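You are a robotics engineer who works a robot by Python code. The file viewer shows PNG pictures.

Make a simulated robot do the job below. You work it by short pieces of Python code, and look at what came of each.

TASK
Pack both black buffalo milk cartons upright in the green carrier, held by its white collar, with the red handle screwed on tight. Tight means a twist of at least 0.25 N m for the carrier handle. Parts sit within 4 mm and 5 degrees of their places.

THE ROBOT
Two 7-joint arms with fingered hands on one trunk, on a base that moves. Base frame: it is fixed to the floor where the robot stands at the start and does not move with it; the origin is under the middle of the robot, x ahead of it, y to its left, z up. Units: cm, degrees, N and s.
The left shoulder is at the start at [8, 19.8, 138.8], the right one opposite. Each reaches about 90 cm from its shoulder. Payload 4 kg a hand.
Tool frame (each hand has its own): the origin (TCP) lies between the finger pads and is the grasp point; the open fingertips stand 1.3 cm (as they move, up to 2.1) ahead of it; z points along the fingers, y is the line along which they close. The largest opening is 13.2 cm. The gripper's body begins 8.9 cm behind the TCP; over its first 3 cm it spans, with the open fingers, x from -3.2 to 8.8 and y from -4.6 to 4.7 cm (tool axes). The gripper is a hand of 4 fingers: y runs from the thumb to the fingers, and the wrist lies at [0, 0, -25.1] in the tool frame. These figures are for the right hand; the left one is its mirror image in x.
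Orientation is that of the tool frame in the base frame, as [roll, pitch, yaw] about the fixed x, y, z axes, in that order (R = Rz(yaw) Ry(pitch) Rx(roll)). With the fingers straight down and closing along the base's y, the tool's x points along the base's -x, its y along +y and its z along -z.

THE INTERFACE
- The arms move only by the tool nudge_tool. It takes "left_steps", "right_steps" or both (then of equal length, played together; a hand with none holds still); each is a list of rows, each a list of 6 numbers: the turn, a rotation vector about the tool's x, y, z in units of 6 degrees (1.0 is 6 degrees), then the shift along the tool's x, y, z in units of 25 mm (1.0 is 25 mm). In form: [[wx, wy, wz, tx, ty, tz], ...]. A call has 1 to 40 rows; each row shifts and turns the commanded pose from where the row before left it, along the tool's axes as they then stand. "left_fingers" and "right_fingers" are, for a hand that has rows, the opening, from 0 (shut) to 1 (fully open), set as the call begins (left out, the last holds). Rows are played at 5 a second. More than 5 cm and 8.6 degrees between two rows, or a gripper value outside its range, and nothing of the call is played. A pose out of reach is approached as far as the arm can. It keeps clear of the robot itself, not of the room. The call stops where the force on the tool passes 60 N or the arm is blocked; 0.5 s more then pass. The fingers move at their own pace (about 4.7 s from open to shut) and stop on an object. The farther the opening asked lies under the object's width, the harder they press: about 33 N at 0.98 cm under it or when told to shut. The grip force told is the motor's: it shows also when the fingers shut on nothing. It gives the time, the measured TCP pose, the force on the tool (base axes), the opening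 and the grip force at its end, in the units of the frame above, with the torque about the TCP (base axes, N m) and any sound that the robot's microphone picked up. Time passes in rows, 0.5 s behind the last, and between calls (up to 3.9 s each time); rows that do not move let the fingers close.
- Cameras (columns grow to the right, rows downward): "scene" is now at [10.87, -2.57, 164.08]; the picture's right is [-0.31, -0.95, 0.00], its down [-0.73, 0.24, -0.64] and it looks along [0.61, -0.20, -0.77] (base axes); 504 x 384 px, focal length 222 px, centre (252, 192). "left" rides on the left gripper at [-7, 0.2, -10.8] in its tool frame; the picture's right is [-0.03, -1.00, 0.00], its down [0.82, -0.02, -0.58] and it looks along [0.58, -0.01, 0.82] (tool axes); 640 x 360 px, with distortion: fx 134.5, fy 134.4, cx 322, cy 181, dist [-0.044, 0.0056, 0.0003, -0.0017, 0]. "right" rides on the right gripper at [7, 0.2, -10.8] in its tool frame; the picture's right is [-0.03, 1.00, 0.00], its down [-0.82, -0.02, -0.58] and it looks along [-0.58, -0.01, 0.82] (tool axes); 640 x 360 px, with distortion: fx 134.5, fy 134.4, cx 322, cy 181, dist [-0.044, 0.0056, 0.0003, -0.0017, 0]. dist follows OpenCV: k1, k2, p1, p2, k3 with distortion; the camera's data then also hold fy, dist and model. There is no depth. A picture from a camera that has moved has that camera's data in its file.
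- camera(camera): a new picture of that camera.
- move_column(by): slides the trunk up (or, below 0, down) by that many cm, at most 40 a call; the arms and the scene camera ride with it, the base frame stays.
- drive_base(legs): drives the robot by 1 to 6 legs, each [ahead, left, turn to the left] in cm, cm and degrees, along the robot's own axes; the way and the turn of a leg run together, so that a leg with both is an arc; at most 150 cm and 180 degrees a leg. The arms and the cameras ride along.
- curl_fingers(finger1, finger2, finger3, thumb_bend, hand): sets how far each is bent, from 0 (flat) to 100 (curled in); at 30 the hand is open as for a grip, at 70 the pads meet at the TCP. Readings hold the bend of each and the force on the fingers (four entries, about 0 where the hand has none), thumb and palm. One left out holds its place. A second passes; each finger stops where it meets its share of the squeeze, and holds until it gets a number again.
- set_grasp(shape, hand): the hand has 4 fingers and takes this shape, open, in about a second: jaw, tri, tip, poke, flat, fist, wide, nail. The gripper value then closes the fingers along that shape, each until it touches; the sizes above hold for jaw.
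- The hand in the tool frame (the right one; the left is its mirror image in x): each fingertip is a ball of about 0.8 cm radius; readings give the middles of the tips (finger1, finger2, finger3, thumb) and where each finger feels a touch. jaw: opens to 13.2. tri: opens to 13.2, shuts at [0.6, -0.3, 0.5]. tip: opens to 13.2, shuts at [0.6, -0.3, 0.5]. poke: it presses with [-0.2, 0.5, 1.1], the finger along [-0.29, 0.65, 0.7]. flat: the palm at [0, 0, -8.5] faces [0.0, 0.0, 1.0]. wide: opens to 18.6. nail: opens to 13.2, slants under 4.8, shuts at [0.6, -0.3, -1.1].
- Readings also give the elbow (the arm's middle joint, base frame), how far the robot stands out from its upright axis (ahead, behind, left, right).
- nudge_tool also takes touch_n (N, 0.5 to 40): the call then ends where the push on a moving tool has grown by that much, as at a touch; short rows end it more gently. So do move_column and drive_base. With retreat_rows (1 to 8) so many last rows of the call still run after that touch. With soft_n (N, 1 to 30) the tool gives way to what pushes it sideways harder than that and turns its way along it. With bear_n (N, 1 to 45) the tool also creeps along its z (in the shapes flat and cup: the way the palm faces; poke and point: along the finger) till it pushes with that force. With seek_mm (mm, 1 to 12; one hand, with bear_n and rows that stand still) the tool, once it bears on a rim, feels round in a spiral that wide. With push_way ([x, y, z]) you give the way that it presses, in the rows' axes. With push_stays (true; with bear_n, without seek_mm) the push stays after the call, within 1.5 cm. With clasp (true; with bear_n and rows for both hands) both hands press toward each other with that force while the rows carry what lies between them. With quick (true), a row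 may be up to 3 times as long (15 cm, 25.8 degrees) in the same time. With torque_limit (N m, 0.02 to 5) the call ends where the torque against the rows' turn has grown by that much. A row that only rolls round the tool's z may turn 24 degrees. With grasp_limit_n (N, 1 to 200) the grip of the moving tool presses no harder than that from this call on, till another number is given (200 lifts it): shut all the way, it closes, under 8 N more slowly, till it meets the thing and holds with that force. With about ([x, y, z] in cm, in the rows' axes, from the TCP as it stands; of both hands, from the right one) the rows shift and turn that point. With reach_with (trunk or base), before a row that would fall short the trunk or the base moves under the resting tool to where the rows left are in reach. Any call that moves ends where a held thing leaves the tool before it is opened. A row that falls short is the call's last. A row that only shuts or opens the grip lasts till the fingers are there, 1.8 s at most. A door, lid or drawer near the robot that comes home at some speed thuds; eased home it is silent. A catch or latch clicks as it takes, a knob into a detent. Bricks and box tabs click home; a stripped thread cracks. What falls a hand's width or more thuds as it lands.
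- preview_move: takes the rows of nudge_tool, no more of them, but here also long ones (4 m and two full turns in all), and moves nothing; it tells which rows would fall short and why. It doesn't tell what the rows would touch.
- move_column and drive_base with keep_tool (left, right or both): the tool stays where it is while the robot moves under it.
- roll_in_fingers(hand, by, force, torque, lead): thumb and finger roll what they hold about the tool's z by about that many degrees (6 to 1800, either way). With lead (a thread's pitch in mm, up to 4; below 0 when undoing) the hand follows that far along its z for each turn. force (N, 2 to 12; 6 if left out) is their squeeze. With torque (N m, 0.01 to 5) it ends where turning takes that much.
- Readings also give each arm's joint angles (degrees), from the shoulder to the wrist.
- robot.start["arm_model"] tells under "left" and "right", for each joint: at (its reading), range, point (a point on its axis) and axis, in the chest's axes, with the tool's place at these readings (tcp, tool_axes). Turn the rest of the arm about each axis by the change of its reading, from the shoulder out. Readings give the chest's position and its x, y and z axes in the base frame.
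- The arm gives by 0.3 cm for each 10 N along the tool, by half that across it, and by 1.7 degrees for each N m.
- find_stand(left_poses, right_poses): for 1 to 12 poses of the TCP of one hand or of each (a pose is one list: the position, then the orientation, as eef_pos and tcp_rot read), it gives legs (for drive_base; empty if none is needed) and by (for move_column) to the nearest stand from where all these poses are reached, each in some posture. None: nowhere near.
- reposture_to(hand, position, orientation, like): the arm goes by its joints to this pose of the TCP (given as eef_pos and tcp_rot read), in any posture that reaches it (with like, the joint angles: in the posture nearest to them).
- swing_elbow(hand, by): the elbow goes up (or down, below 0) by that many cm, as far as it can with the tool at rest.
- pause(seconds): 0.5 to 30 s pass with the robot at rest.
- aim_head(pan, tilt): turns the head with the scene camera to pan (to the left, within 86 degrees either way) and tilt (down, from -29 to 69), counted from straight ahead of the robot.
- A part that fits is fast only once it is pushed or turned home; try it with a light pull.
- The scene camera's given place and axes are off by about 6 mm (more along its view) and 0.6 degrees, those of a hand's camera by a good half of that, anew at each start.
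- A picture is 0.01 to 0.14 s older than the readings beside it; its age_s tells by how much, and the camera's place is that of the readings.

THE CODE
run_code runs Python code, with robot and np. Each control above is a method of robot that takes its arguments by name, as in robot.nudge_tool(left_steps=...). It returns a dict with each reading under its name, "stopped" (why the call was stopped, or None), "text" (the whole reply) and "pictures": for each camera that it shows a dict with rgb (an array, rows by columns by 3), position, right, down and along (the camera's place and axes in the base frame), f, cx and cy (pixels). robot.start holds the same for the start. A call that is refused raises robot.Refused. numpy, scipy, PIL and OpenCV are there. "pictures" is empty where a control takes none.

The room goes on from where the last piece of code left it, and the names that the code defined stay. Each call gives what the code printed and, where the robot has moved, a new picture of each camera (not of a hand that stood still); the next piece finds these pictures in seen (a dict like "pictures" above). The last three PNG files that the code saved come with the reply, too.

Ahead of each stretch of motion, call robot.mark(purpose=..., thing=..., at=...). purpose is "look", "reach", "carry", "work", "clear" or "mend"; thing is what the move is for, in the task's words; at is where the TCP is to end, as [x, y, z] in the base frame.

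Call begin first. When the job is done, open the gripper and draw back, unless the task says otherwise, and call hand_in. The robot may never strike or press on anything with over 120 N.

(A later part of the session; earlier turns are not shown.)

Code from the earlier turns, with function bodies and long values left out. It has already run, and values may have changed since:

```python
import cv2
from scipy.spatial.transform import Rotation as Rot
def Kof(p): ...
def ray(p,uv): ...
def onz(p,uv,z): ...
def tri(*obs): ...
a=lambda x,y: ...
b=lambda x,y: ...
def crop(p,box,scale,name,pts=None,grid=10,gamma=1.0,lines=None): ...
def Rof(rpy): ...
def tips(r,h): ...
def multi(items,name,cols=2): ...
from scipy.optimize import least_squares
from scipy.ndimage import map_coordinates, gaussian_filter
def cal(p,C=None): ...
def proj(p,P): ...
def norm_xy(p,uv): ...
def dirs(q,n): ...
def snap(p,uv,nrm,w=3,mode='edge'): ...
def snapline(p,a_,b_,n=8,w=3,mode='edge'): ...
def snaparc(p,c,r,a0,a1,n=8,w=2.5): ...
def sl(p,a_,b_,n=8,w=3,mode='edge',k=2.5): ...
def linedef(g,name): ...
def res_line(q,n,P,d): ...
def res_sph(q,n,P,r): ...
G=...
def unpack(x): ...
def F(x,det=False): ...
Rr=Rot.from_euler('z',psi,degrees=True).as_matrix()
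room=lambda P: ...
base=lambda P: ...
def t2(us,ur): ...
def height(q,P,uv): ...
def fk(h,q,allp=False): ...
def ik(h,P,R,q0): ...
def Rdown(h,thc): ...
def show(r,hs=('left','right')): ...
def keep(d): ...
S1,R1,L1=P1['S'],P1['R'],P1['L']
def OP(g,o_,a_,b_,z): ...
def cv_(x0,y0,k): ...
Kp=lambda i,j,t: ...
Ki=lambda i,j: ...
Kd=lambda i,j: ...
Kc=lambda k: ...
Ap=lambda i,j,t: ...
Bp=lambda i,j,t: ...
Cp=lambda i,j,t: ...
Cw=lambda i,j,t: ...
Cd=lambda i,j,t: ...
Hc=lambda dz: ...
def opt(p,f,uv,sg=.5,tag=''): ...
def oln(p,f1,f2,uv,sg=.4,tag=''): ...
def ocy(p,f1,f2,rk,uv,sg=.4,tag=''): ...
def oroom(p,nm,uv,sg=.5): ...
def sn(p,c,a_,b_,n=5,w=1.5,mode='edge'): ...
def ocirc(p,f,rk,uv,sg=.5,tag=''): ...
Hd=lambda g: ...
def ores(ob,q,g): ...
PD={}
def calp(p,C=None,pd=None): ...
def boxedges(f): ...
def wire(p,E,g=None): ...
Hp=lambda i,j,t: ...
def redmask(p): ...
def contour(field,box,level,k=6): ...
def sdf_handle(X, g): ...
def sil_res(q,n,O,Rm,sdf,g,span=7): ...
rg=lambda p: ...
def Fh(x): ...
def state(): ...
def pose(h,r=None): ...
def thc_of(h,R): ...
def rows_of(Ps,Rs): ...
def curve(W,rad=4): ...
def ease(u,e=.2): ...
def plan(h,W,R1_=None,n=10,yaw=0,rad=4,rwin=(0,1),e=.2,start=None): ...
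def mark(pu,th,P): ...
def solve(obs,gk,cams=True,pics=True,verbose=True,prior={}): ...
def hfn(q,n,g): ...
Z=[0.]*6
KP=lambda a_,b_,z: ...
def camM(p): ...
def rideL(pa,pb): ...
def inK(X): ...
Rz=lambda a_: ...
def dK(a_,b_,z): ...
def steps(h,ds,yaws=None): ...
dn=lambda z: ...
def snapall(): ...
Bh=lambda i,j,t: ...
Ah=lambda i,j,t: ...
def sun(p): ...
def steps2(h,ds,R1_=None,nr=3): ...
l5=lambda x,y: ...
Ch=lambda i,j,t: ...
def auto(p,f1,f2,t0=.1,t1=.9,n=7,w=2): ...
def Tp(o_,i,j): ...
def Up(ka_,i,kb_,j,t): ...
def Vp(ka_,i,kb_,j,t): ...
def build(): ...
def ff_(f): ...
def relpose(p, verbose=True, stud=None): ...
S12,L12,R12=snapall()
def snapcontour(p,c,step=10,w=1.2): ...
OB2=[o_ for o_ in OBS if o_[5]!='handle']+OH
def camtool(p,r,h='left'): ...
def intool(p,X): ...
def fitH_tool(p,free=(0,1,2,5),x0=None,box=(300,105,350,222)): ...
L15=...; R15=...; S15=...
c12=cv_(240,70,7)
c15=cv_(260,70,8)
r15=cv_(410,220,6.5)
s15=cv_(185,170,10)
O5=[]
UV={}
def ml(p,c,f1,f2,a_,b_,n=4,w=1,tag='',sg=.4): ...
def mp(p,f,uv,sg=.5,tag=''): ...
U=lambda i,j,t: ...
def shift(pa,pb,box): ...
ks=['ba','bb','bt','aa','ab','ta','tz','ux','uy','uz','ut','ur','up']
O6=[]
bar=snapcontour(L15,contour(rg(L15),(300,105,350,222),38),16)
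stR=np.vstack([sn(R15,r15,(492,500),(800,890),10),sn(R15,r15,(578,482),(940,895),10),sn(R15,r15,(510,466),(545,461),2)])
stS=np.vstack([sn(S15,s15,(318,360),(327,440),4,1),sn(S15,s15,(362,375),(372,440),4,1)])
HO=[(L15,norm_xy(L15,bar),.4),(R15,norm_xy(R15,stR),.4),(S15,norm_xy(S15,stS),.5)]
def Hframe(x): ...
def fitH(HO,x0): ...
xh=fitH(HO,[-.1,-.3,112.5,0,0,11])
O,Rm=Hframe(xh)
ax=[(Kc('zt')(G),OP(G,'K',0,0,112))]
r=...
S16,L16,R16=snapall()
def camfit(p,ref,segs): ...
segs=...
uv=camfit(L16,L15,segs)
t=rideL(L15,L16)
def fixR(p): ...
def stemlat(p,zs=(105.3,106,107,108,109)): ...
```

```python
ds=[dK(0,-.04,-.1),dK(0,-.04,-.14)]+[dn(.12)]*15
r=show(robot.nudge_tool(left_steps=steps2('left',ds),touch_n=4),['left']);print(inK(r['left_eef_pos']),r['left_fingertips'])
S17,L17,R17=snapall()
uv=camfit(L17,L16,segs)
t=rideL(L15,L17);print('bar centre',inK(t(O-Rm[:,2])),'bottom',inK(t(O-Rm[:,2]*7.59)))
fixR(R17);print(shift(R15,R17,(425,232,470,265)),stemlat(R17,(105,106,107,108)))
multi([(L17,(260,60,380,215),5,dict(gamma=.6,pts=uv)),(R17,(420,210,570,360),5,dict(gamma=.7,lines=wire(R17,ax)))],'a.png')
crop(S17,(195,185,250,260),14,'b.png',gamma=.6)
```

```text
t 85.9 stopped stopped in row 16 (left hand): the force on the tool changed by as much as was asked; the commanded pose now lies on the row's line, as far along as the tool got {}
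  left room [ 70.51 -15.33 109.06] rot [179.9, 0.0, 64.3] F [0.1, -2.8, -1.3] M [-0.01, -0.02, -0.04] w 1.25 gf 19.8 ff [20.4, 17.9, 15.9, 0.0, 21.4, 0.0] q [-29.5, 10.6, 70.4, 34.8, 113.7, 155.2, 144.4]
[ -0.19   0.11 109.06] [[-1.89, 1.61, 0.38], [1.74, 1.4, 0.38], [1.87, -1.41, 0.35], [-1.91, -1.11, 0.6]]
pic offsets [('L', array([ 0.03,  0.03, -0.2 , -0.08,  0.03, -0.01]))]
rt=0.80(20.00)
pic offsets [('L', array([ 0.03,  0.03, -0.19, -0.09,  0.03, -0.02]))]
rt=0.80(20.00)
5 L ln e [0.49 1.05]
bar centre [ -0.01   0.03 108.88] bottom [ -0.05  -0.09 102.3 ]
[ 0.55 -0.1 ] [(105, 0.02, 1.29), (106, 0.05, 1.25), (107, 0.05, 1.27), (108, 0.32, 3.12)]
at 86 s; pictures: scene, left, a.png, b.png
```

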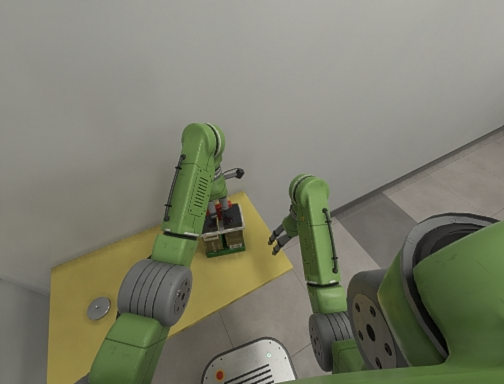

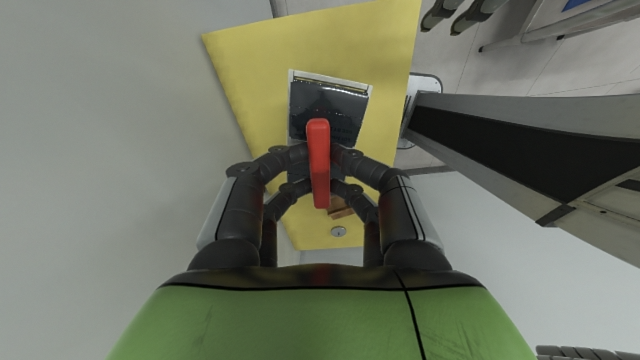

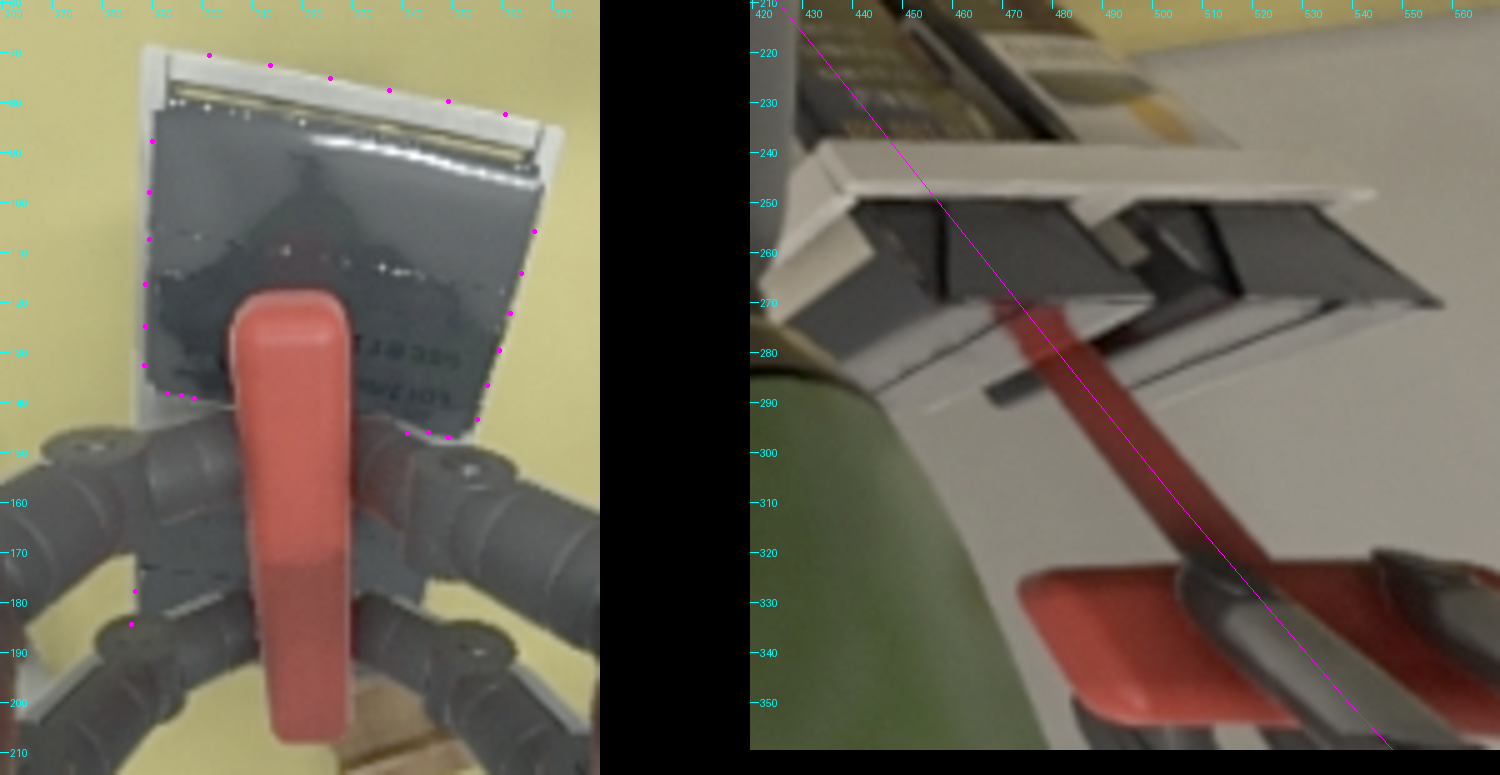

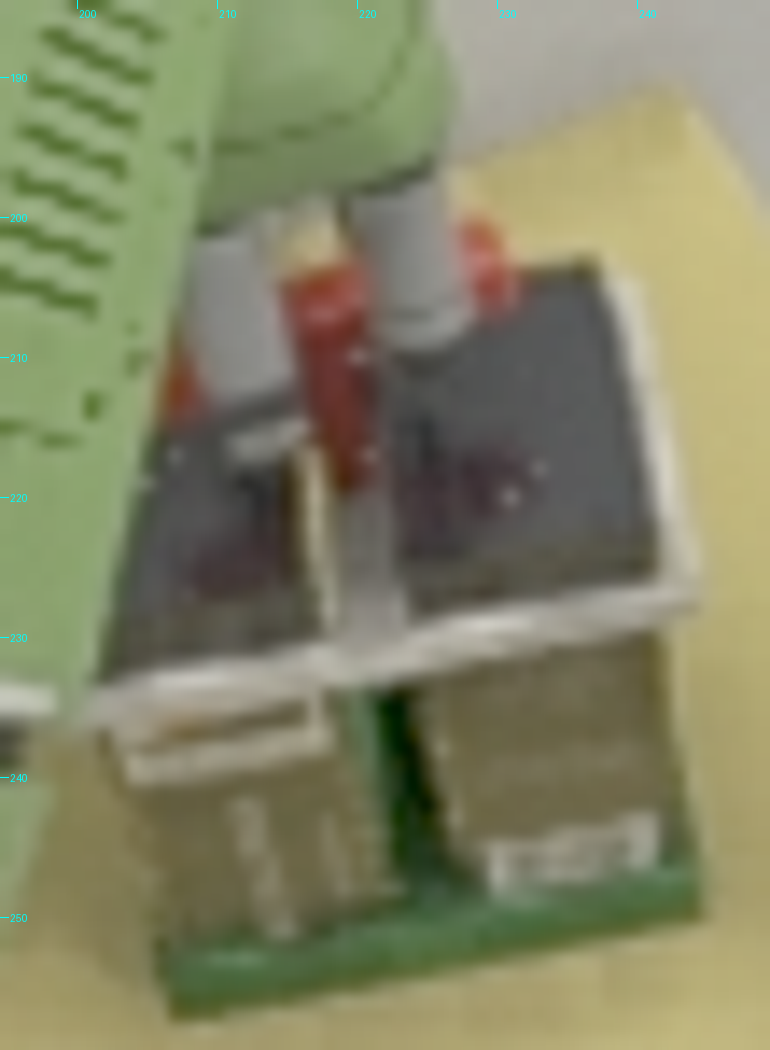

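```python
P0,R0_=pose('left');z_start=P0[2]
mark('work','red handle',P0+[0,0,-.2])
ang=[6,10,14]+[16]*16+[12,7]
r=show(robot.nudge_tool(left_steps=[[0,0,a_/6,0,0,0] for a_ in ang],about=[-.07,.18,0],bear_n=3,torque_limit=.22),['left']);print(sum(ang),inK(r['left_eef_pos']));print(r['text'])
S18,L18,R18=snapall();fixR(R18)
print(shift(R15,R18,(425,232,470,265)),[shift(R1,R18,bx) for bx in[(300,98,335,130),(326,225,362,252)]],stemlat(R18,(105,106,107)))
fitH_tool(L17);fitH_tool(L18)
multi([(R17,(420,210,570,360),5,dict(gamma=.7,lines=wire(R17,ax))),(R18,(420,210,570,360),5,dict(gamma=.7,lines=wire(R17,ax)))],'a.png')
```

```text
t 90.6 stopped None {}
  left room [ 70.6 -15.5 108.9] rot [179.7, -0.1, 119.1] F [0.4, -2.1, 2.3] M [-0.06, 0.0, 0.04] w 1.29 gf 19.4 ff [20.9, 17.4, 17.0, 0.0, 22.0, 0.1] q [-29.7, 11.7, 90.7, 1.2, 132.7, 130.2, -141.4]
305 [ -0.05  -0.02 108.9 ]
time_s: 90.6
left_eef_pos: [62.8, -35.79, 108.9]
left_tcp_rot: [179.7, -0.1, 119.1]
left_ft_force: [0.4, -2.1, 2.3]
left_moment: [-0.06, 0.0, 0.04]
left_grip_width: 1.29
left_gripper_force: 19.4
left_shape: jaw
left_bend: [65.0, 67.0, 67.0, 67.0]
left_finger forces: [20.9, 17.4, 17.0, 0.0, 22.0, 0.1]
left_fingertips: [[-1.89, 1.61, 0.38], [1.74, 1.4, 0.38], [1.87, -1.41, 0.35], [-1.91, -1.11, 0.6]]
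left_touch: [[-1.87, 1.26, 0.33], [1.78, 0.85, 0.36], [1.92, -0.85, 0.41], [-1.87, -0.61, 0.53]]
left_joint angles: [-29.7, 11.7, 90.7, 1.2, 132.7, 130.2, -141.4]
left_elbow: [45.98, -9.87, 130.46]
right_eef_pos: [41.17, -48.61, 98.67]
right_tcp_rot: [180.0, -0.1, 153.0]
right_ft_force: [-0.2, -0.7, 0.0]
right_moment: [-0.01, 0.0, 0.03]
right_grip_width: 13.21
right_gripper_force: 0.0
right_shape: jaw
right_bend: [30.0, 30.0, 30.0, 30.0]
right_finger forces: [0.0, 0.1, 0.0, 0.0, 0.0, 0.0]
right_fingertips: [[1.87, 7.47, 0.52], [-1.87, 7.44, 0.48], [-1.83, -7.41, 0.45], [1.77, -7.37, 0.49]]
right_joint angles: [11.6, -34.2, 62.6, 89.2, 107.4, 162.2, 5.8]
right_elbow: [18.74, -30.93, 112.82]
left joints allow a turn about the tool's z of: [30.0, -340.0]
trunk travel left (down, up): [-80.8, 3.2]
robot x, y, heading: [19.19, -8.34, -26.8]
stands out: [59.8, 27.5, 28.9, 34.2]
chest position: [19.28, -8.46, 139.82]
chest axes: [[0.891, -0.454, -0.0019], [0.454, 0.891, 0.0011], [0.0011, -0.0018, 1.0]]
head pan, tilt: [-18.2, 49.9]
Traceback (most recent call last):
  File "code47", line 7, in <module>
    print(shift(R15,R18,(425,232,470,265)),[shift(R1,R18,bx) for bx in[(300,98,335,130),(326,225,362,252)]],stemlat(R18,(105,106,107)))
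                                            ~~~~~^^^^^^^^^^^
  File "code43", line 22, in shift
    return cv2.findTransformECC(g_(pa),g_(pb),np.eye(2,3,dtype=np.float32),cv2.MOTION_TRANSLATION)[1][:,2]
           ~~~~~~~~~~~~~~~~~~~~^^^^^^^^^^^^^^^^^^^^^^^^^^^^^^^^^^^^^^^^^^^^^^^^^^^^^^^^^^^^^^^^^^^
cv2.error: OpenCV(4.12.0) /io/opencv/modules/video/src/ecc.cpp:574: error: (-7:Iterations do not converge) NaN encountered. in function 'findTransformECC'
at 91 s; pictures: scene, left
```

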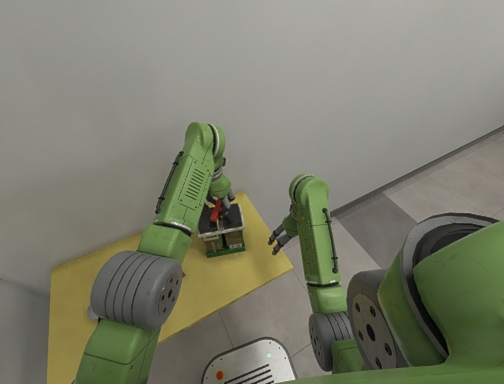

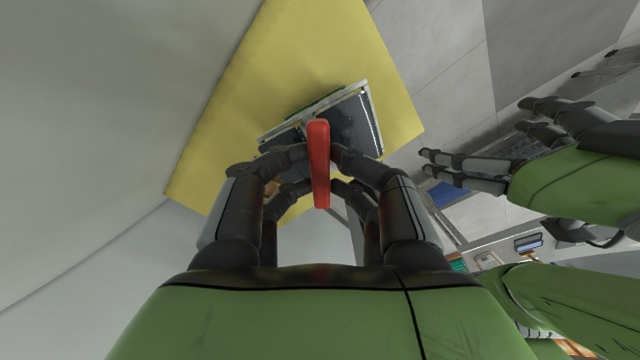

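```python
def sh(*a_):
    try: return shift(*a_)
    except Exception as e: return None
print(sh(R15,R18,(425,232,470,265)),[sh(R15,R18,bx) for bx in[(300,98,335,130),(326,225,362,252),(476,150,498,192),(430,165,458,186)]],stemlat(R18,(105,106,107)))
fitH_tool(L17);fitH_tool(L18)
multi([(R17,(420,210,570,360),5,dict(gamma=.7,lines=wire(R17,ax))),(R18,(420,210,570,360),5,dict(gamma=.7,lines=wire(R17,ax)))],'a.png')
multi([(S18,(190,185,255,265),10,dict(gamma=.6)),(L18,(245,65,395,220),5,dict(gamma=.6))],'b.png')
```

```text
[ 0.48 -0.11] [None, array([ 2.07, -0.21], dtype=float32), array([ 0.15, -0.15], dtype=float32), array([0.18, 0.03], dtype=float32)] [(105, -0.02, 1.27), (106, -0.03, 1.27), (107, -0.04, 1.22)]
top centre/rot in tool [-0.08  0.18 -0.69  0.    0.   -3.66] sd [0.02 0.01 0.04 0.18] rms 0.36
top centre/rot in tool [-0.06  0.16 -0.69  0.    0.   -3.87] sd [0.02 0.01 0.04 0.15] rms 0.31
at 91 s; pictures: a.png, b.png
```

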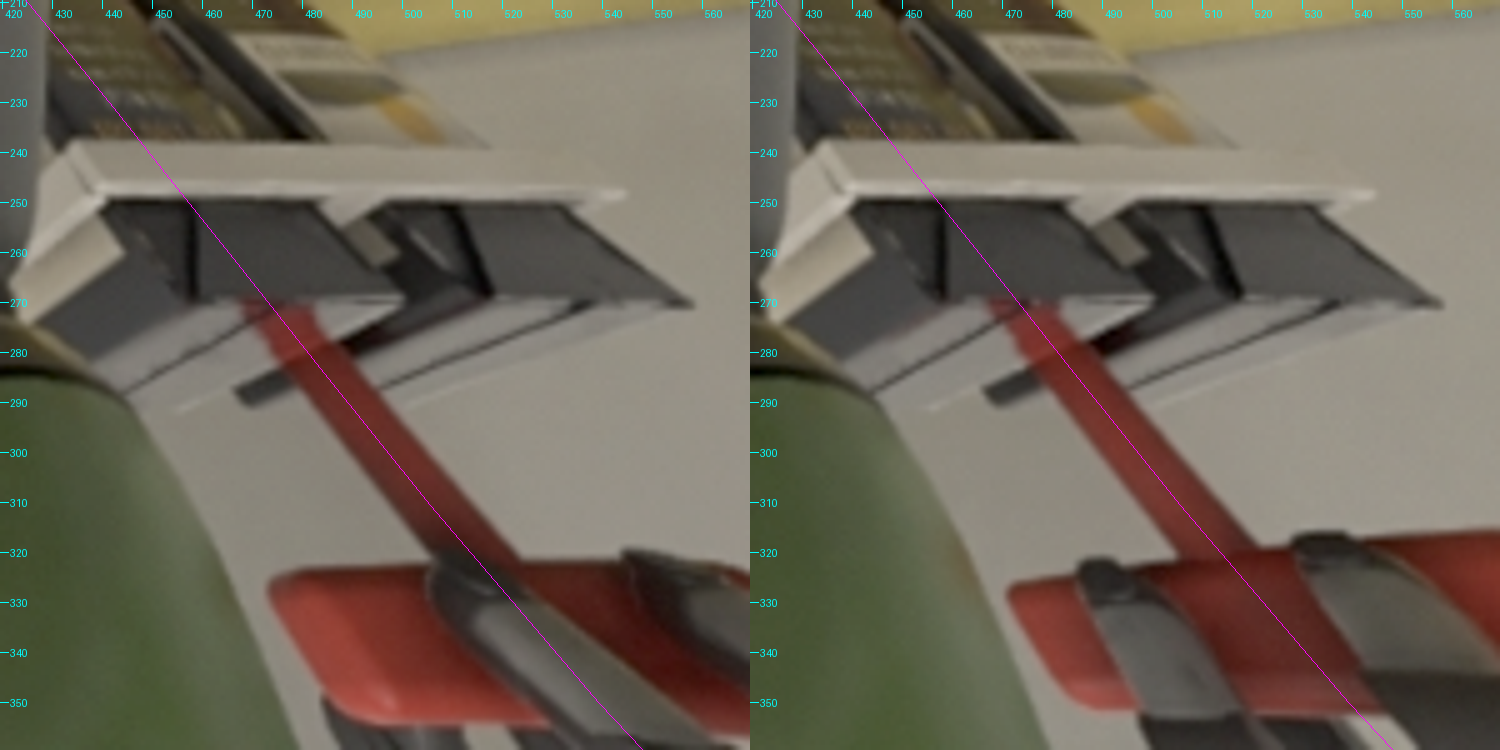

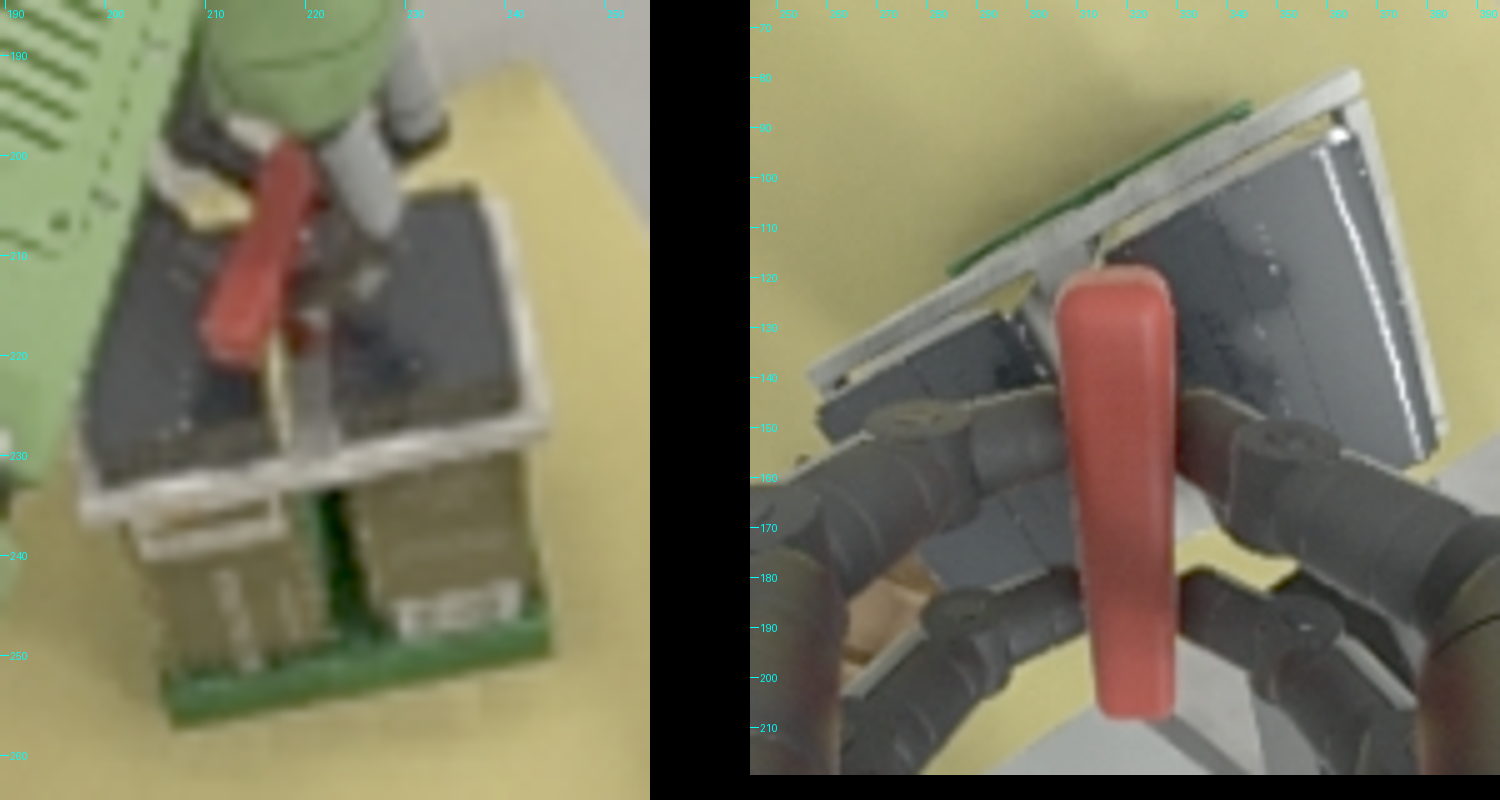

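```python
def tz_(d): return [0,0,0,0,0,d/2.5]
def rz_(a_): return [0,0,a_/6,0,0,0]
AB=[-.06,.16,0]
def rewind(back=180,dz=0):
    P0,_=pose('left');mark('reach','red handle',P0)
    mid=(back-12)/7
    rows=[Z,Z,tz_(-.7),tz_(-1.5),[0,0,-1,0,0,-.7/2.5]]+[rz_(-mid*.9999)]*7+[[0,0,-1,0,0,.5/2.5],tz_(1.1),tz_(.9),tz_(.4+dz)]
    pv=robot.preview_move(left_steps=rows)['text']
    if 'every row' not in pv: print(pv);return None
    return show(robot.nudge_tool(left_steps=rows,left_fingers=.26,about=AB),['left'])
r=rewind(dz=-.08)
if r:
    print(inK(r['left_eef_pos']))
    S19,L19,R19=snapall();fixR(R19);fitH_tool(L19);print(stemlat(R19,(105,106,107)))
    multi([(R18,(420,210,570,360),5,dict(gamma=.7,lines=wire(R17,ax))),(R19,(420,210,570,360),5,dict(gamma=.7,lines=wire(R17,ax)))],'a.png')
```

```text
t 94.9 stopped None {}
  left room [ 70.73 -15.23 108.82] rot [-179.8, 0.2, -60.7] F [0.1, 0.2, -0.2] M [-0.02, -0.01, 0.02] w 3.37 gf 0.1 ff [0.0, 0.1, 0.1, 0.0, 0.0, 0.0] q [-29.4, 10.2, 77.9, 23.0, 122.2, 144.7, 28.1]
[ -0.01   0.27 108.82]
top centre/rot in tool [-0.    0.27 -0.8   0.    0.   -3.52] sd [0.02 0.01 0.04 0.15] rms 0.29
[(105, -0.07, 1.26), (106, -0.07, 1.26), (107, -0.06, 1.23)]
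at 95 s; pictures: scene, left, a.png
```

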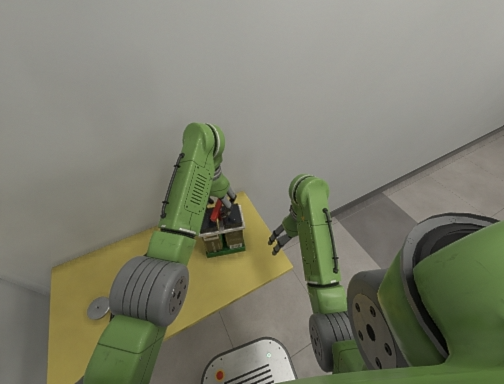

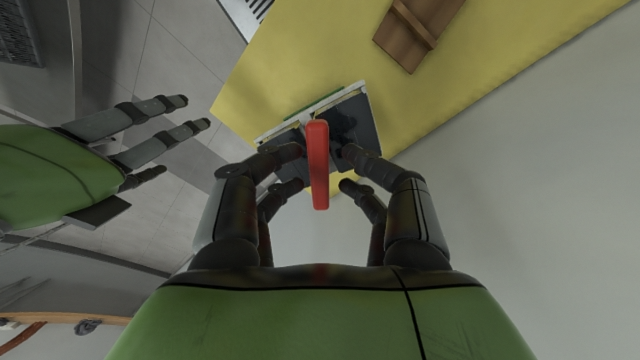

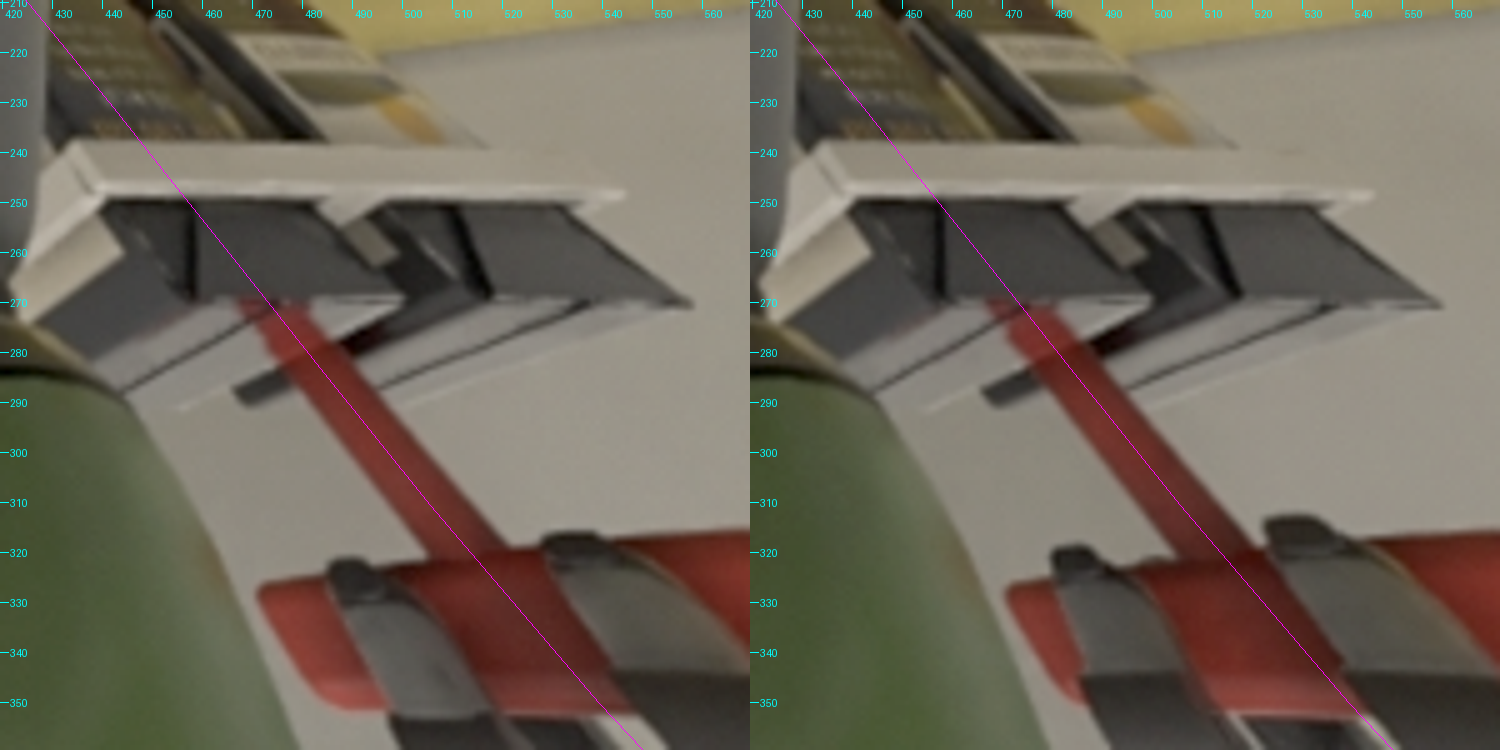

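```python
def cam1(c): return list(keep(robot.camera(camera=c)['pictures']).values())[0]
def grip(x,lim=14):
    P0,_=pose('left');mark('work','red handle',P0+[0,0,-.06])
    return show(robot.nudge_tool(left_steps=[[0,0,0,x[0]/2.5,(x[1]-.15)/2.5,(x[2]+.65)/2.5],Z,Z],left_fingers=0,grasp_limit_n=lim),['left'])
def turn(ang,tl,bear=2):
    x=fitH_tool(cam1('left'));AB[:2]=[float(x[0]),float(x[1])]
    r=show(robot.nudge_tool(left_steps=[rz_(a_) for a_ in ang],about=AB,bear_n=bear,torque_limit=tl),['left']);print(inK(r['left_eef_pos']),[l for l in r['text'].split('\n') if 'ound' in l or 'heard' in l or 'allow' in l]);return r
def barv(p): return np.array([snap(p,(u,v),np.array([0,1.]),3)[0][1] for u,v in((476,325.3),(479,324.8),(548,316.5),(555,316),(562,315.5),(568,315))]).round(2)
r=grip([0,.27,-.8])
r=turn([7,12]+[16]*9+[11,6],.18)
S20,L20,R20=snapall();fixR(R20)
for p in(R18,R19,R20): print(barv(p),barv(p).mean(),sh(R15,p,(425,232,470,265)))
```

```text
t 96.0 stopped None {}
  left room [ 70.73 -15.35 108.98] rot [-179.8, 0.3, -60.6] F [-0.7, -0.4, 0.1] M [0.0, -0.01, -0.01] w 1.09 gf 10.1 ff [1.2, 1.9, 1.3, 0.1, 1.4, 0.0] q [-29.5, 10.2, 78.2, 22.8, 122.0, 145.0, 28.0]
top centre/rot in tool [ 0.06  0.13 -0.58  0.    0.   -3.45] sd [0.02 0.01 0.04 0.18] rms 0.43
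t 99.0 stopped None {}
  left room [ 70.59 -15.59 108.88] rot [179.4, 0.0, 119.1] F [0.2, 2.0, 1.2] M [-0.06, -0.01, 0.03] w 1.13 gf 14.2 ff [14.7, 13.4, 13.1, 0.0, 14.0, 0.0] q [-29.8, 11.9, 90.2, 1.2, 132.8, 129.7, -141.0]
[ -0.04  -0.11 108.88] ["left joints allow a turn about the tool's z of: [30.0, -340.0]"]
[325.4 324.8 316.5 316.  315.6 315.3] 318.93333333333334 [ 0.48 -0.11]
[325.4 324.9 316.6 316.2 315.7 315.5] 319.05 [ 0.23 -0.01]
[324.2 323.7 315.2 314.8 314.4 314.5] 317.79999999999995 [-0.14  0.08]
at 99 s; pictures: scene, left
```

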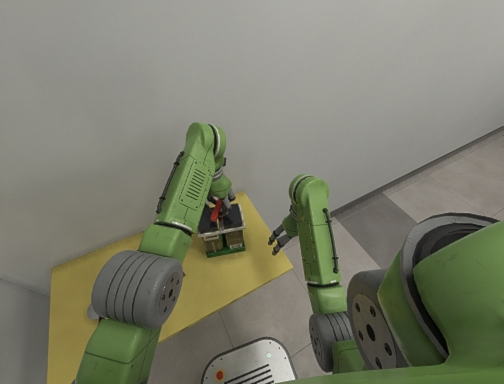

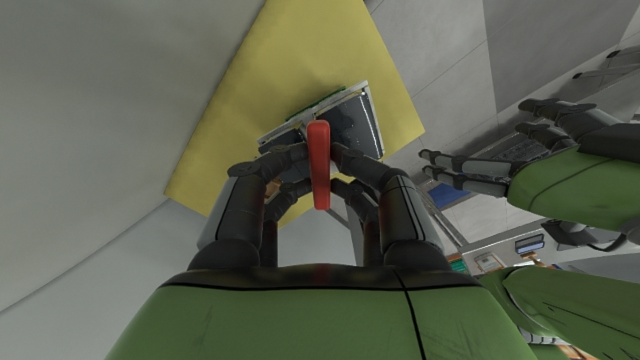

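```python
print(np.diff(proj(calp(R20),[OP(G,'K',0,0,107.3),OP(G,'K',0,0,108.3)]),axis=0))
x=fitH_tool(L20);AB[:2]=[float(x[0]),float(x[1])]
r=rewind(dz=-.1)
if r and r['stopped'] is None:
    x=fitH_tool(cam1('left'))
    if abs(x[0])<.5 and abs(x[1])<.55 and abs(x[2]+.65)<.5 and abs(x[5]+3.5)<5:
        r=grip(x)
        r=turn([4,6]+[7]*23+[5,4],.2)
        S21,L21,R21=snapall();fixR(R21);print(barv(R21),barv(R21).mean(),sh(R15,R21,(425,232,470,265)));fitH_tool(L21)
```

```text
[[12.01 14.27]]
top centre/rot in tool [ 0.06  0.15 -0.7   0.    0.   -3.61] sd [0.02 0.01 0.04 0.14] rms 0.26
t 103.6 stopped None {}
  left room [ 70.72 -15.37 108.91] rot [-179.7, 0.3, -61.0] F [0.1, 0.0, 0.5] M [0.02, 0.04, 0.01] w 3.33 gf 0.0 ff [0.1, 0.0, 0.0, 0.0, 0.0, 0.0] q [-29.5, 10.6, 74.9, 27.1, 119.3, 148.1, 25.2]
top centre/rot in tool [-0.04  0.21 -0.66  0.    0.   -3.65] sd [0.02 0.01 0.04 0.16] rms 0.35
t 105.3 stopped None {}
  left room [ 70.63 -15.36 108.93] rot [-179.7, 0.1, -60.8] F [-0.9, 0.3, -0.2] M [-0.01, 0.0, 0.03] w 1.19 gf 14.4 ff [13.3, 13.5, 13.4, 0.0, 12.6, 0.1] q [-29.5, 10.2, 75.2, 27.3, 119.3, 148.2, 25.2]
top centre/rot in tool [ 0.09  0.13 -0.61  0.    0.   -3.4 ] sd [0.02 0.01 0.04 0.17] rms 0.36
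t 111.1 stopped None {}
  left room [ 70.53 -15.63 108.97] rot [179.6, 0.0, 119.7] F [3.1, -0.4, 1.5] M [-0.01, 0.0, 0.04] w 1.17 gf 14.3 ff [14.2, 14.4, 14.1, 0.0, 12.9, 0.0] q [-29.8, 11.8, 90.3, 1.2, 132.8, 129.6, -140.4]
[ -0.08  -0.16 108.97] ["left joints allow a turn about the tool's z of: [30.0, -340.0]"]
[323.7 323.2 314.4 313.7 313.3 313.6] 316.98333333333335 [ 0.15 -0.12]
top centre/rot in tool [ 0.1   0.1  -0.6   0.    0.   -3.27] sd [0.02 0.01 0.04 0.15] rms 0.41
at 111 s; pictures: scene
```

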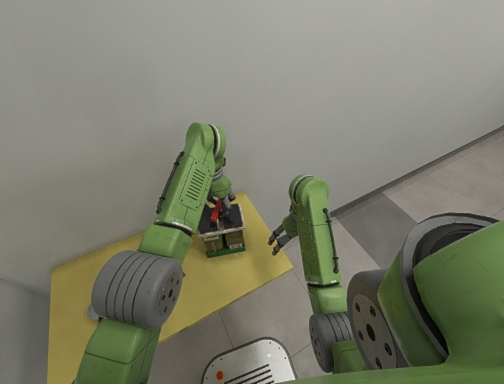

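```python
def stroke(ang=[4,6]+[7]*23+[5,4],tl=.2):
    x=fitH_tool(cam1('left'));AB[:2]=[float(x[0]),float(x[1])]
    r=rewind(dz=-.04)
    if r and r['stopped'] is None:
        x=fitH_tool(cam1('left'));p=cam1('right');print('free',barv(p).mean(),sh(R15,p,(425,232,470,265)))
        if abs(x[0])<.5 and abs(x[1])<.55 and abs(x[2]+.65)<.5 and abs(x[5]+3.5)<5:
            grip(x);r=turn(ang,tl)
            p=cam1('right');print(barv(p),barv(p).mean(),sh(R15,p,(425,232,470,265)));fitH_tool(cam1('left'))
    return r
r=stroke()
```

```text
top centre/rot in tool [ 0.09  0.11 -0.63  0.    0.   -3.29] sd [0.02 0.01 0.04 0.14] rms 0.31
t 115.6 stopped None {}
  left room [ 70.48 -15.39 108.82] rot [179.9, 0.3, -60.7] F [-0.3, 0.1, -0.2] M [0.01, 0.0, 0.0] w 3.42 gf 0.0 ff [0.0, 0.0, 0.0, 0.0, 0.1, 0.2] q [-29.4, 10.1, 80.5, 19.8, 123.6, 143.3, 29.3]
top centre/rot in tool [ 0.11  0.09 -0.71  0.    0.   -3.74] sd [0.02 0.01 0.04 0.16] rms 0.33
free 317.03333333333336 [ 0.11 -0.03]
t 116.7 stopped None {}
  left room [ 70.78 -15.42 108.9 ] rot [180.0, 0.2, -60.7] F [-0.1, -0.6, 0.7] M [0.01, -0.01, -0.01] w 1.35 gf 2.5 ff [0.6, 1.5, 0.6, 0.1, 1.0, 0.1] q [-29.3, 10.6, 80.2, 19.7, 123.6, 143.2, 29.3]
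top centre/rot in tool [-0.06  0.17 -0.62  0.    0.   -3.27] sd [0.02 0.01 0.04 0.17] rms 0.33
t 122.5 stopped None {}
  left room [ 70.56 -15.47 108.77] rot [179.7, 0.2, 119.1] F [2.9, 0.2, 1.1] M [0.0, -0.05, 0.05] w 1.29 gf 13.9 ff [13.6, 15.0, 13.7, 0.0, 12.6, 0.0] q [-29.8, 11.3, 91.3, 1.1, 132.7, 130.0, -141.2]
[ -0.1   -0.01 108.77] ["left joints allow a turn about the tool's z of: [30.0, -340.0]"]
[322.9 322.4 313.6 313.  312.5 312.6] 316.1666666666667 [ 0.24 -0.2 ]
top centre/rot in tool [-0.05  0.13 -0.7   0.    0.   -3.13] sd [0.02 0.01 0.04 0.15] rms 0.37
at 122 s; pictures: scene
```

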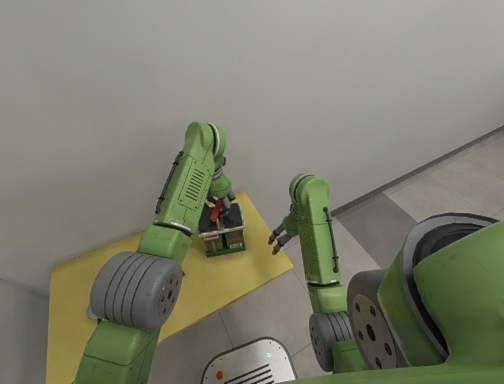

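```python
r=stroke()
```

```text
top centre/rot in tool [-0.05  0.13 -0.71  0.    0.   -3.12] sd [0.02 0.01 0.04 0.15] rms 0.33
t 126.9 stopped None {}
  left room [ 70.55 -15.48 108.75] rot [-179.7, 0.3, -60.5] F [-0.2, -0.2, 0.1] M [0.03, 0.0, 0.0] w 3.43 gf 0.1 ff [0.0, 0.0, 0.1, 0.1, 0.0, 0.1] q [-29.6, 10.5, 74.9, 27.2, 119.4, 148.2, 25.7]
top centre/rot in tool [ 0.02  0.08 -0.69  0.    0.   -2.68] sd [0.02 0.01 0.04 0.16] rms 0.35
free 316.54999999999995 [ 0.11 -0.1 ]
t 128.6 stopped None {}
  left room [ 70.77 -15.58 108.71] rot [-179.8, 0.3, -60.5] F [-1.5, -0.7, -0.1] M [0.01, 0.01, 0.01] w 1.32 gf 13.5 ff [13.4, 12.0, 11.9, 0.0, 12.8, 0.0] q [-29.5, 10.9, 74.5, 27.1, 119.5, 148.0, 25.7]
top centre/rot in tool [-0.12  0.15 -0.72  0.    0.   -2.51] sd [0.02 0.01 0.04 0.17] rms 0.34
t 134.4 stopped None {}
  left room [ 70.51 -15.45 108.58] rot [180.0, -0.1, 119.1] F [2.4, 0.8, 1.5] M [-0.07, -0.08, 0.03] w 1.33 gf 13.7 ff [14.6, 12.9, 12.4, 0.0, 12.8, 0.1] q [-29.7, 11.2, 90.8, 1.2, 133.1, 129.7, -141.0]
[ -0.15   0.   108.58] ["left joints allow a turn about the tool's z of: [30.0, -340.0]"]
[322.3 321.8 313.5 313.  312.5 312. ] 315.84999999999997 [ 0.23 -0.26]
top centre/rot in tool [-0.1   0.11 -0.7   0.    0.   -2.63] sd [0.02 0.01 0.04 0.14] rms 0.39
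at 134 s; pictures: scene
```

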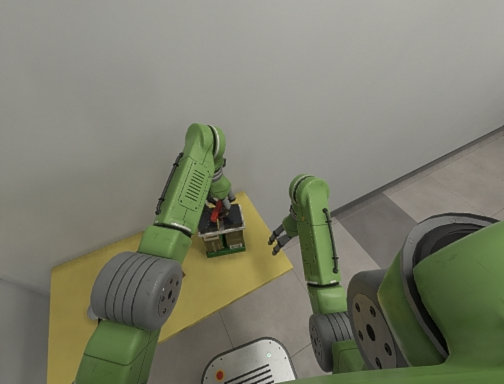

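```python
S23,L23,R23=snapall();fixR(R23)
def edgev(p,us,vf,h=4):
    im=p['rgb'].astype(float);Y=(im/255)**2.2@[.3,.6,.1];out=[]
    for u in us:
        v0=int(round(vf(u)));col=Y[v0-h:v0+h+1,u];a_,b_=col[:2].mean(),col[-2:].mean()
        out.append(v0-h-.5+((col-b_)/(a_-b_)).sum()-vf(u))
    return np.mean(out)
for nm,p,off in(('305',R18,0),('305 free',R19,0),('485',R20,-1),('665',R21,-2),('1025',R23,-3.3)):
    e1=edgev(p,range(546,570),lambda u:316.5-(u-548)*.06+off)+off;e2=edgev(p,range(474,480),lambda u:325.3-(u-476)*.17+off)+off
    c=edgev(p,range(442,452),lambda u:249.5,2)
    print(nm,round(e1,2),round(e2,2),'mean',round((e1+e2)/2,2),'collar',round(c,2))
multi([(R18,(420,210,600,360),4.2,dict(gamma=.7)),(R23,(420,210,600,360),4.2,dict(gamma=.7))],'a.png')
multi([(S18,(195,195,250,260),12,dict(gamma=.6)),(S23,(195,195,250,260),12,dict(gamma=.6))],'b.png')
crop(L23,(245,65,395,220),7,'c.png',gamma=.6)
```

```text
305 -0.36 -0.26 mean -0.31 collar -0.02
305 free -0.16 -0.03 mean -0.1 collar -0.01
485 -1.45 -1.44 mean -1.44 collar -0.02
665 -2.42 -1.91 mean -2.16 collar -0.02
1025 -4.51 -3.56 mean -4.04 collar -0.03
at 134 s; pictures: a.png, b.png, c.png
```

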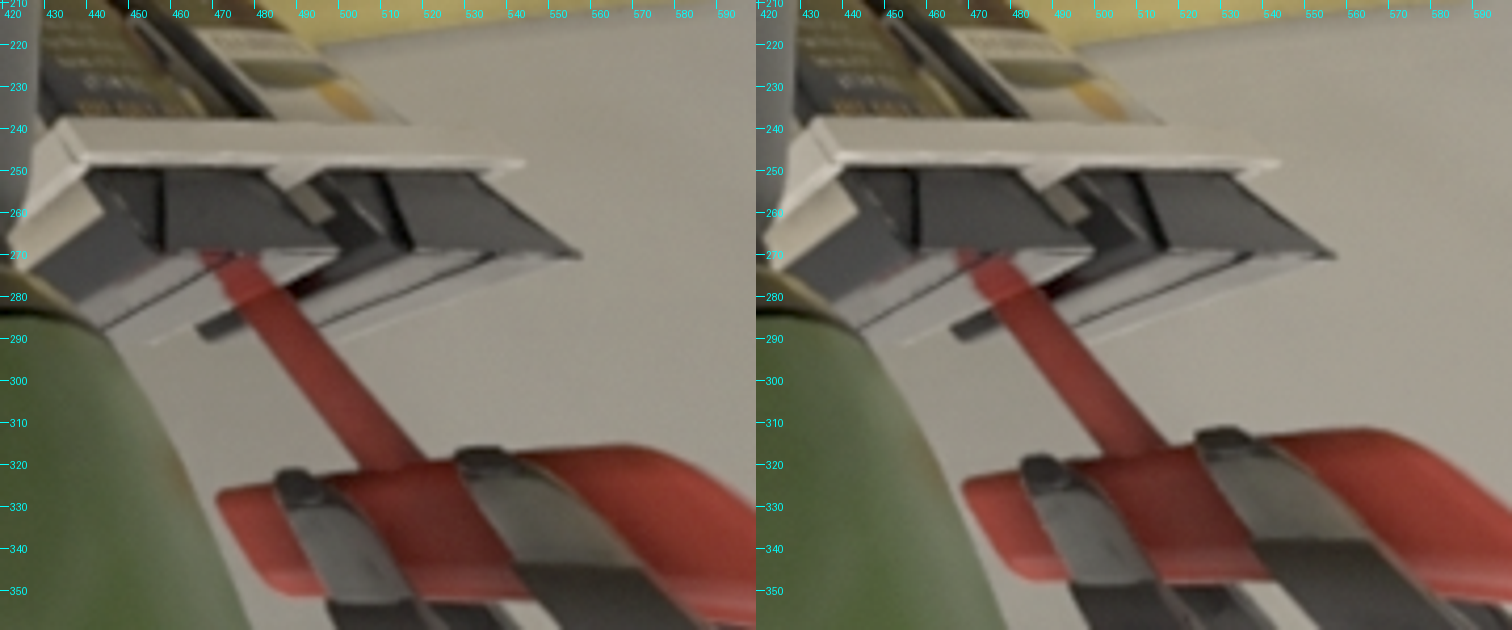

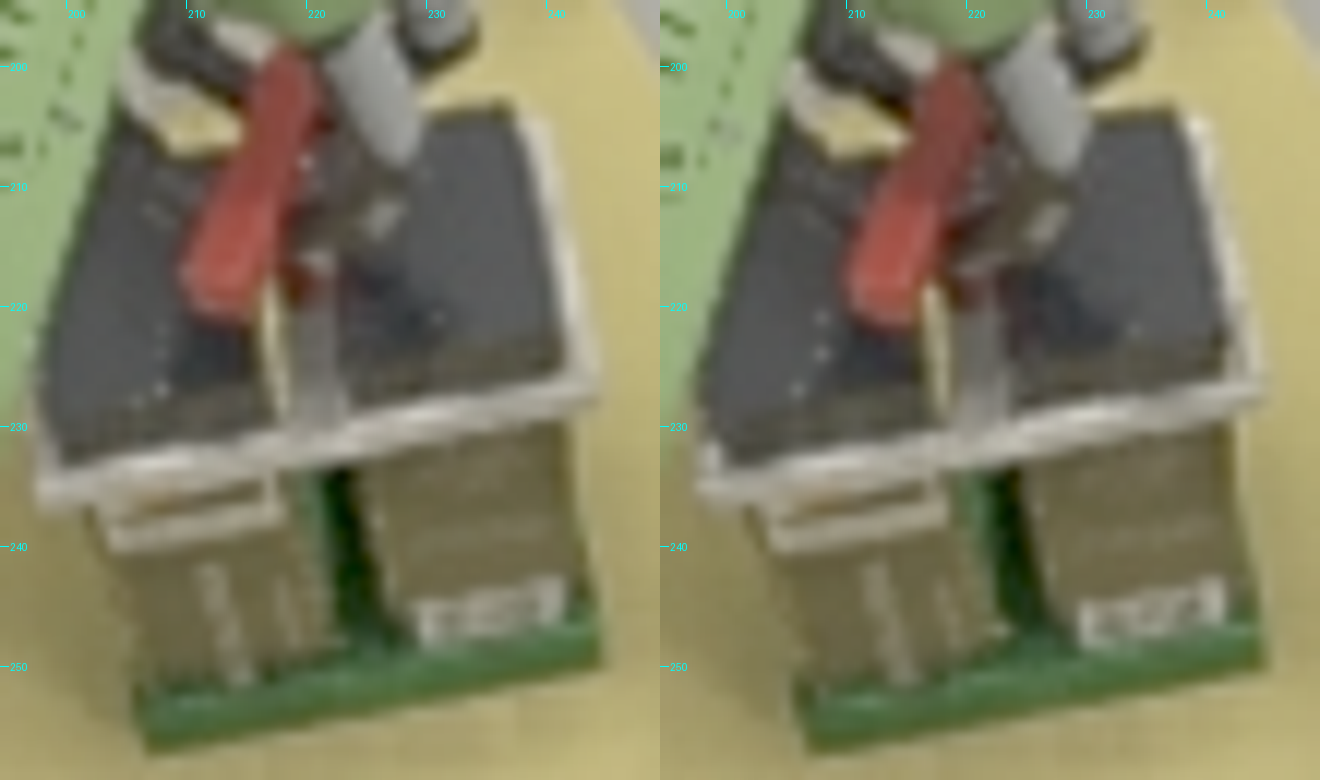

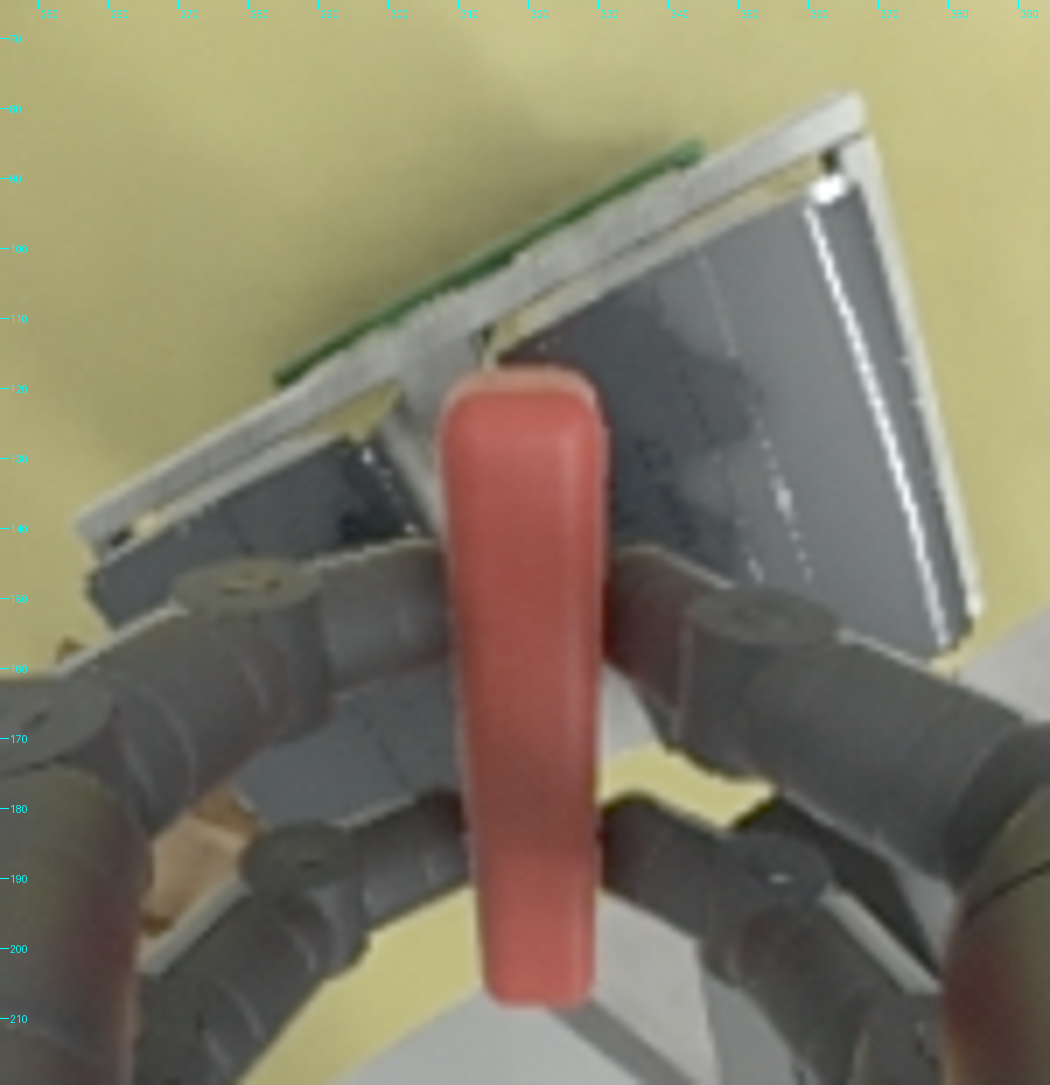

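```python
r=stroke([4,5]+[6]*27+[5,4],.2)
```

```text
top centre/rot in tool [-0.11  0.11 -0.71  0.    0.   -2.71] sd [0.02 0.01 0.04 0.15] rms 0.35
t 138.8 stopped None {}
  left room [ 70.58 -15.58 108.68] rot [180.0, 0.2, -60.7] F [-0.2, 0.7, -0.8] M [0.03, 0.03, -0.01] w 3.51 gf 0.1 ff [0.0, 0.0, 0.1, 0.1, 0.1, 0.0] q [-29.5, 10.5, 75.0, 26.8, 120.3, 147.4, 26.1]
top centre/rot in tool [-0.09  0.1  -0.83  0.    0.   -2.47] sd [0.02 0.01 0.04 0.16] rms 0.36
free 316.1333333333333 [ 0.22 -0.23]
t 139.9 stopped None {}
  left room [ 70.61 -15.4  108.83] rot [180.0, 0.2, -60.7] F [0.5, 0.2, 0.4] M [-0.01, -0.02, 0.02] w 1.48 gf 1.1 ff [0.9, 0.6, 1.1, 0.0, 1.0, 0.0] q [-29.4, 10.5, 75.6, 26.5, 120.0, 147.8, 25.8]
top centre/rot in tool [-0.01  0.08 -0.56  0.    0.   -2.31] sd [0.02 0.01 0.05 0.17] rms 0.36
t 144.7 stopped stopped in row 20 (left hand): the torque grew by the amount asked; the commanded pose is now the measured one {}
  left room [ 70.65 -15.54 108.62] rot [179.7, 0.3, -169.7] F [0.2, 2.0, 0.4] M [0.01, -0.06, 0.0] w 1.44 gf 14.3 ff [12.9, 12.8, 12.0, 0.1, 13.0, 0.0] q [-29.7, 11.1, 87.8, 6.1, 130.6, 132.9, -72.0]
[  0.01  -0.04 108.62] ["left joints allow a turn about the tool's z of: [100.0, -270.0]"]
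[323.  324.5 319.5 314.4 313.7 316.5] 318.6 [ 0.08 -0.29]
top centre/rot in tool [-0.04  0.06 -0.69  0.    0.   -3.08] sd [0.02 0.01 0.04 0.15] rms 0.29
at 145 s; pictures: scene, left
```

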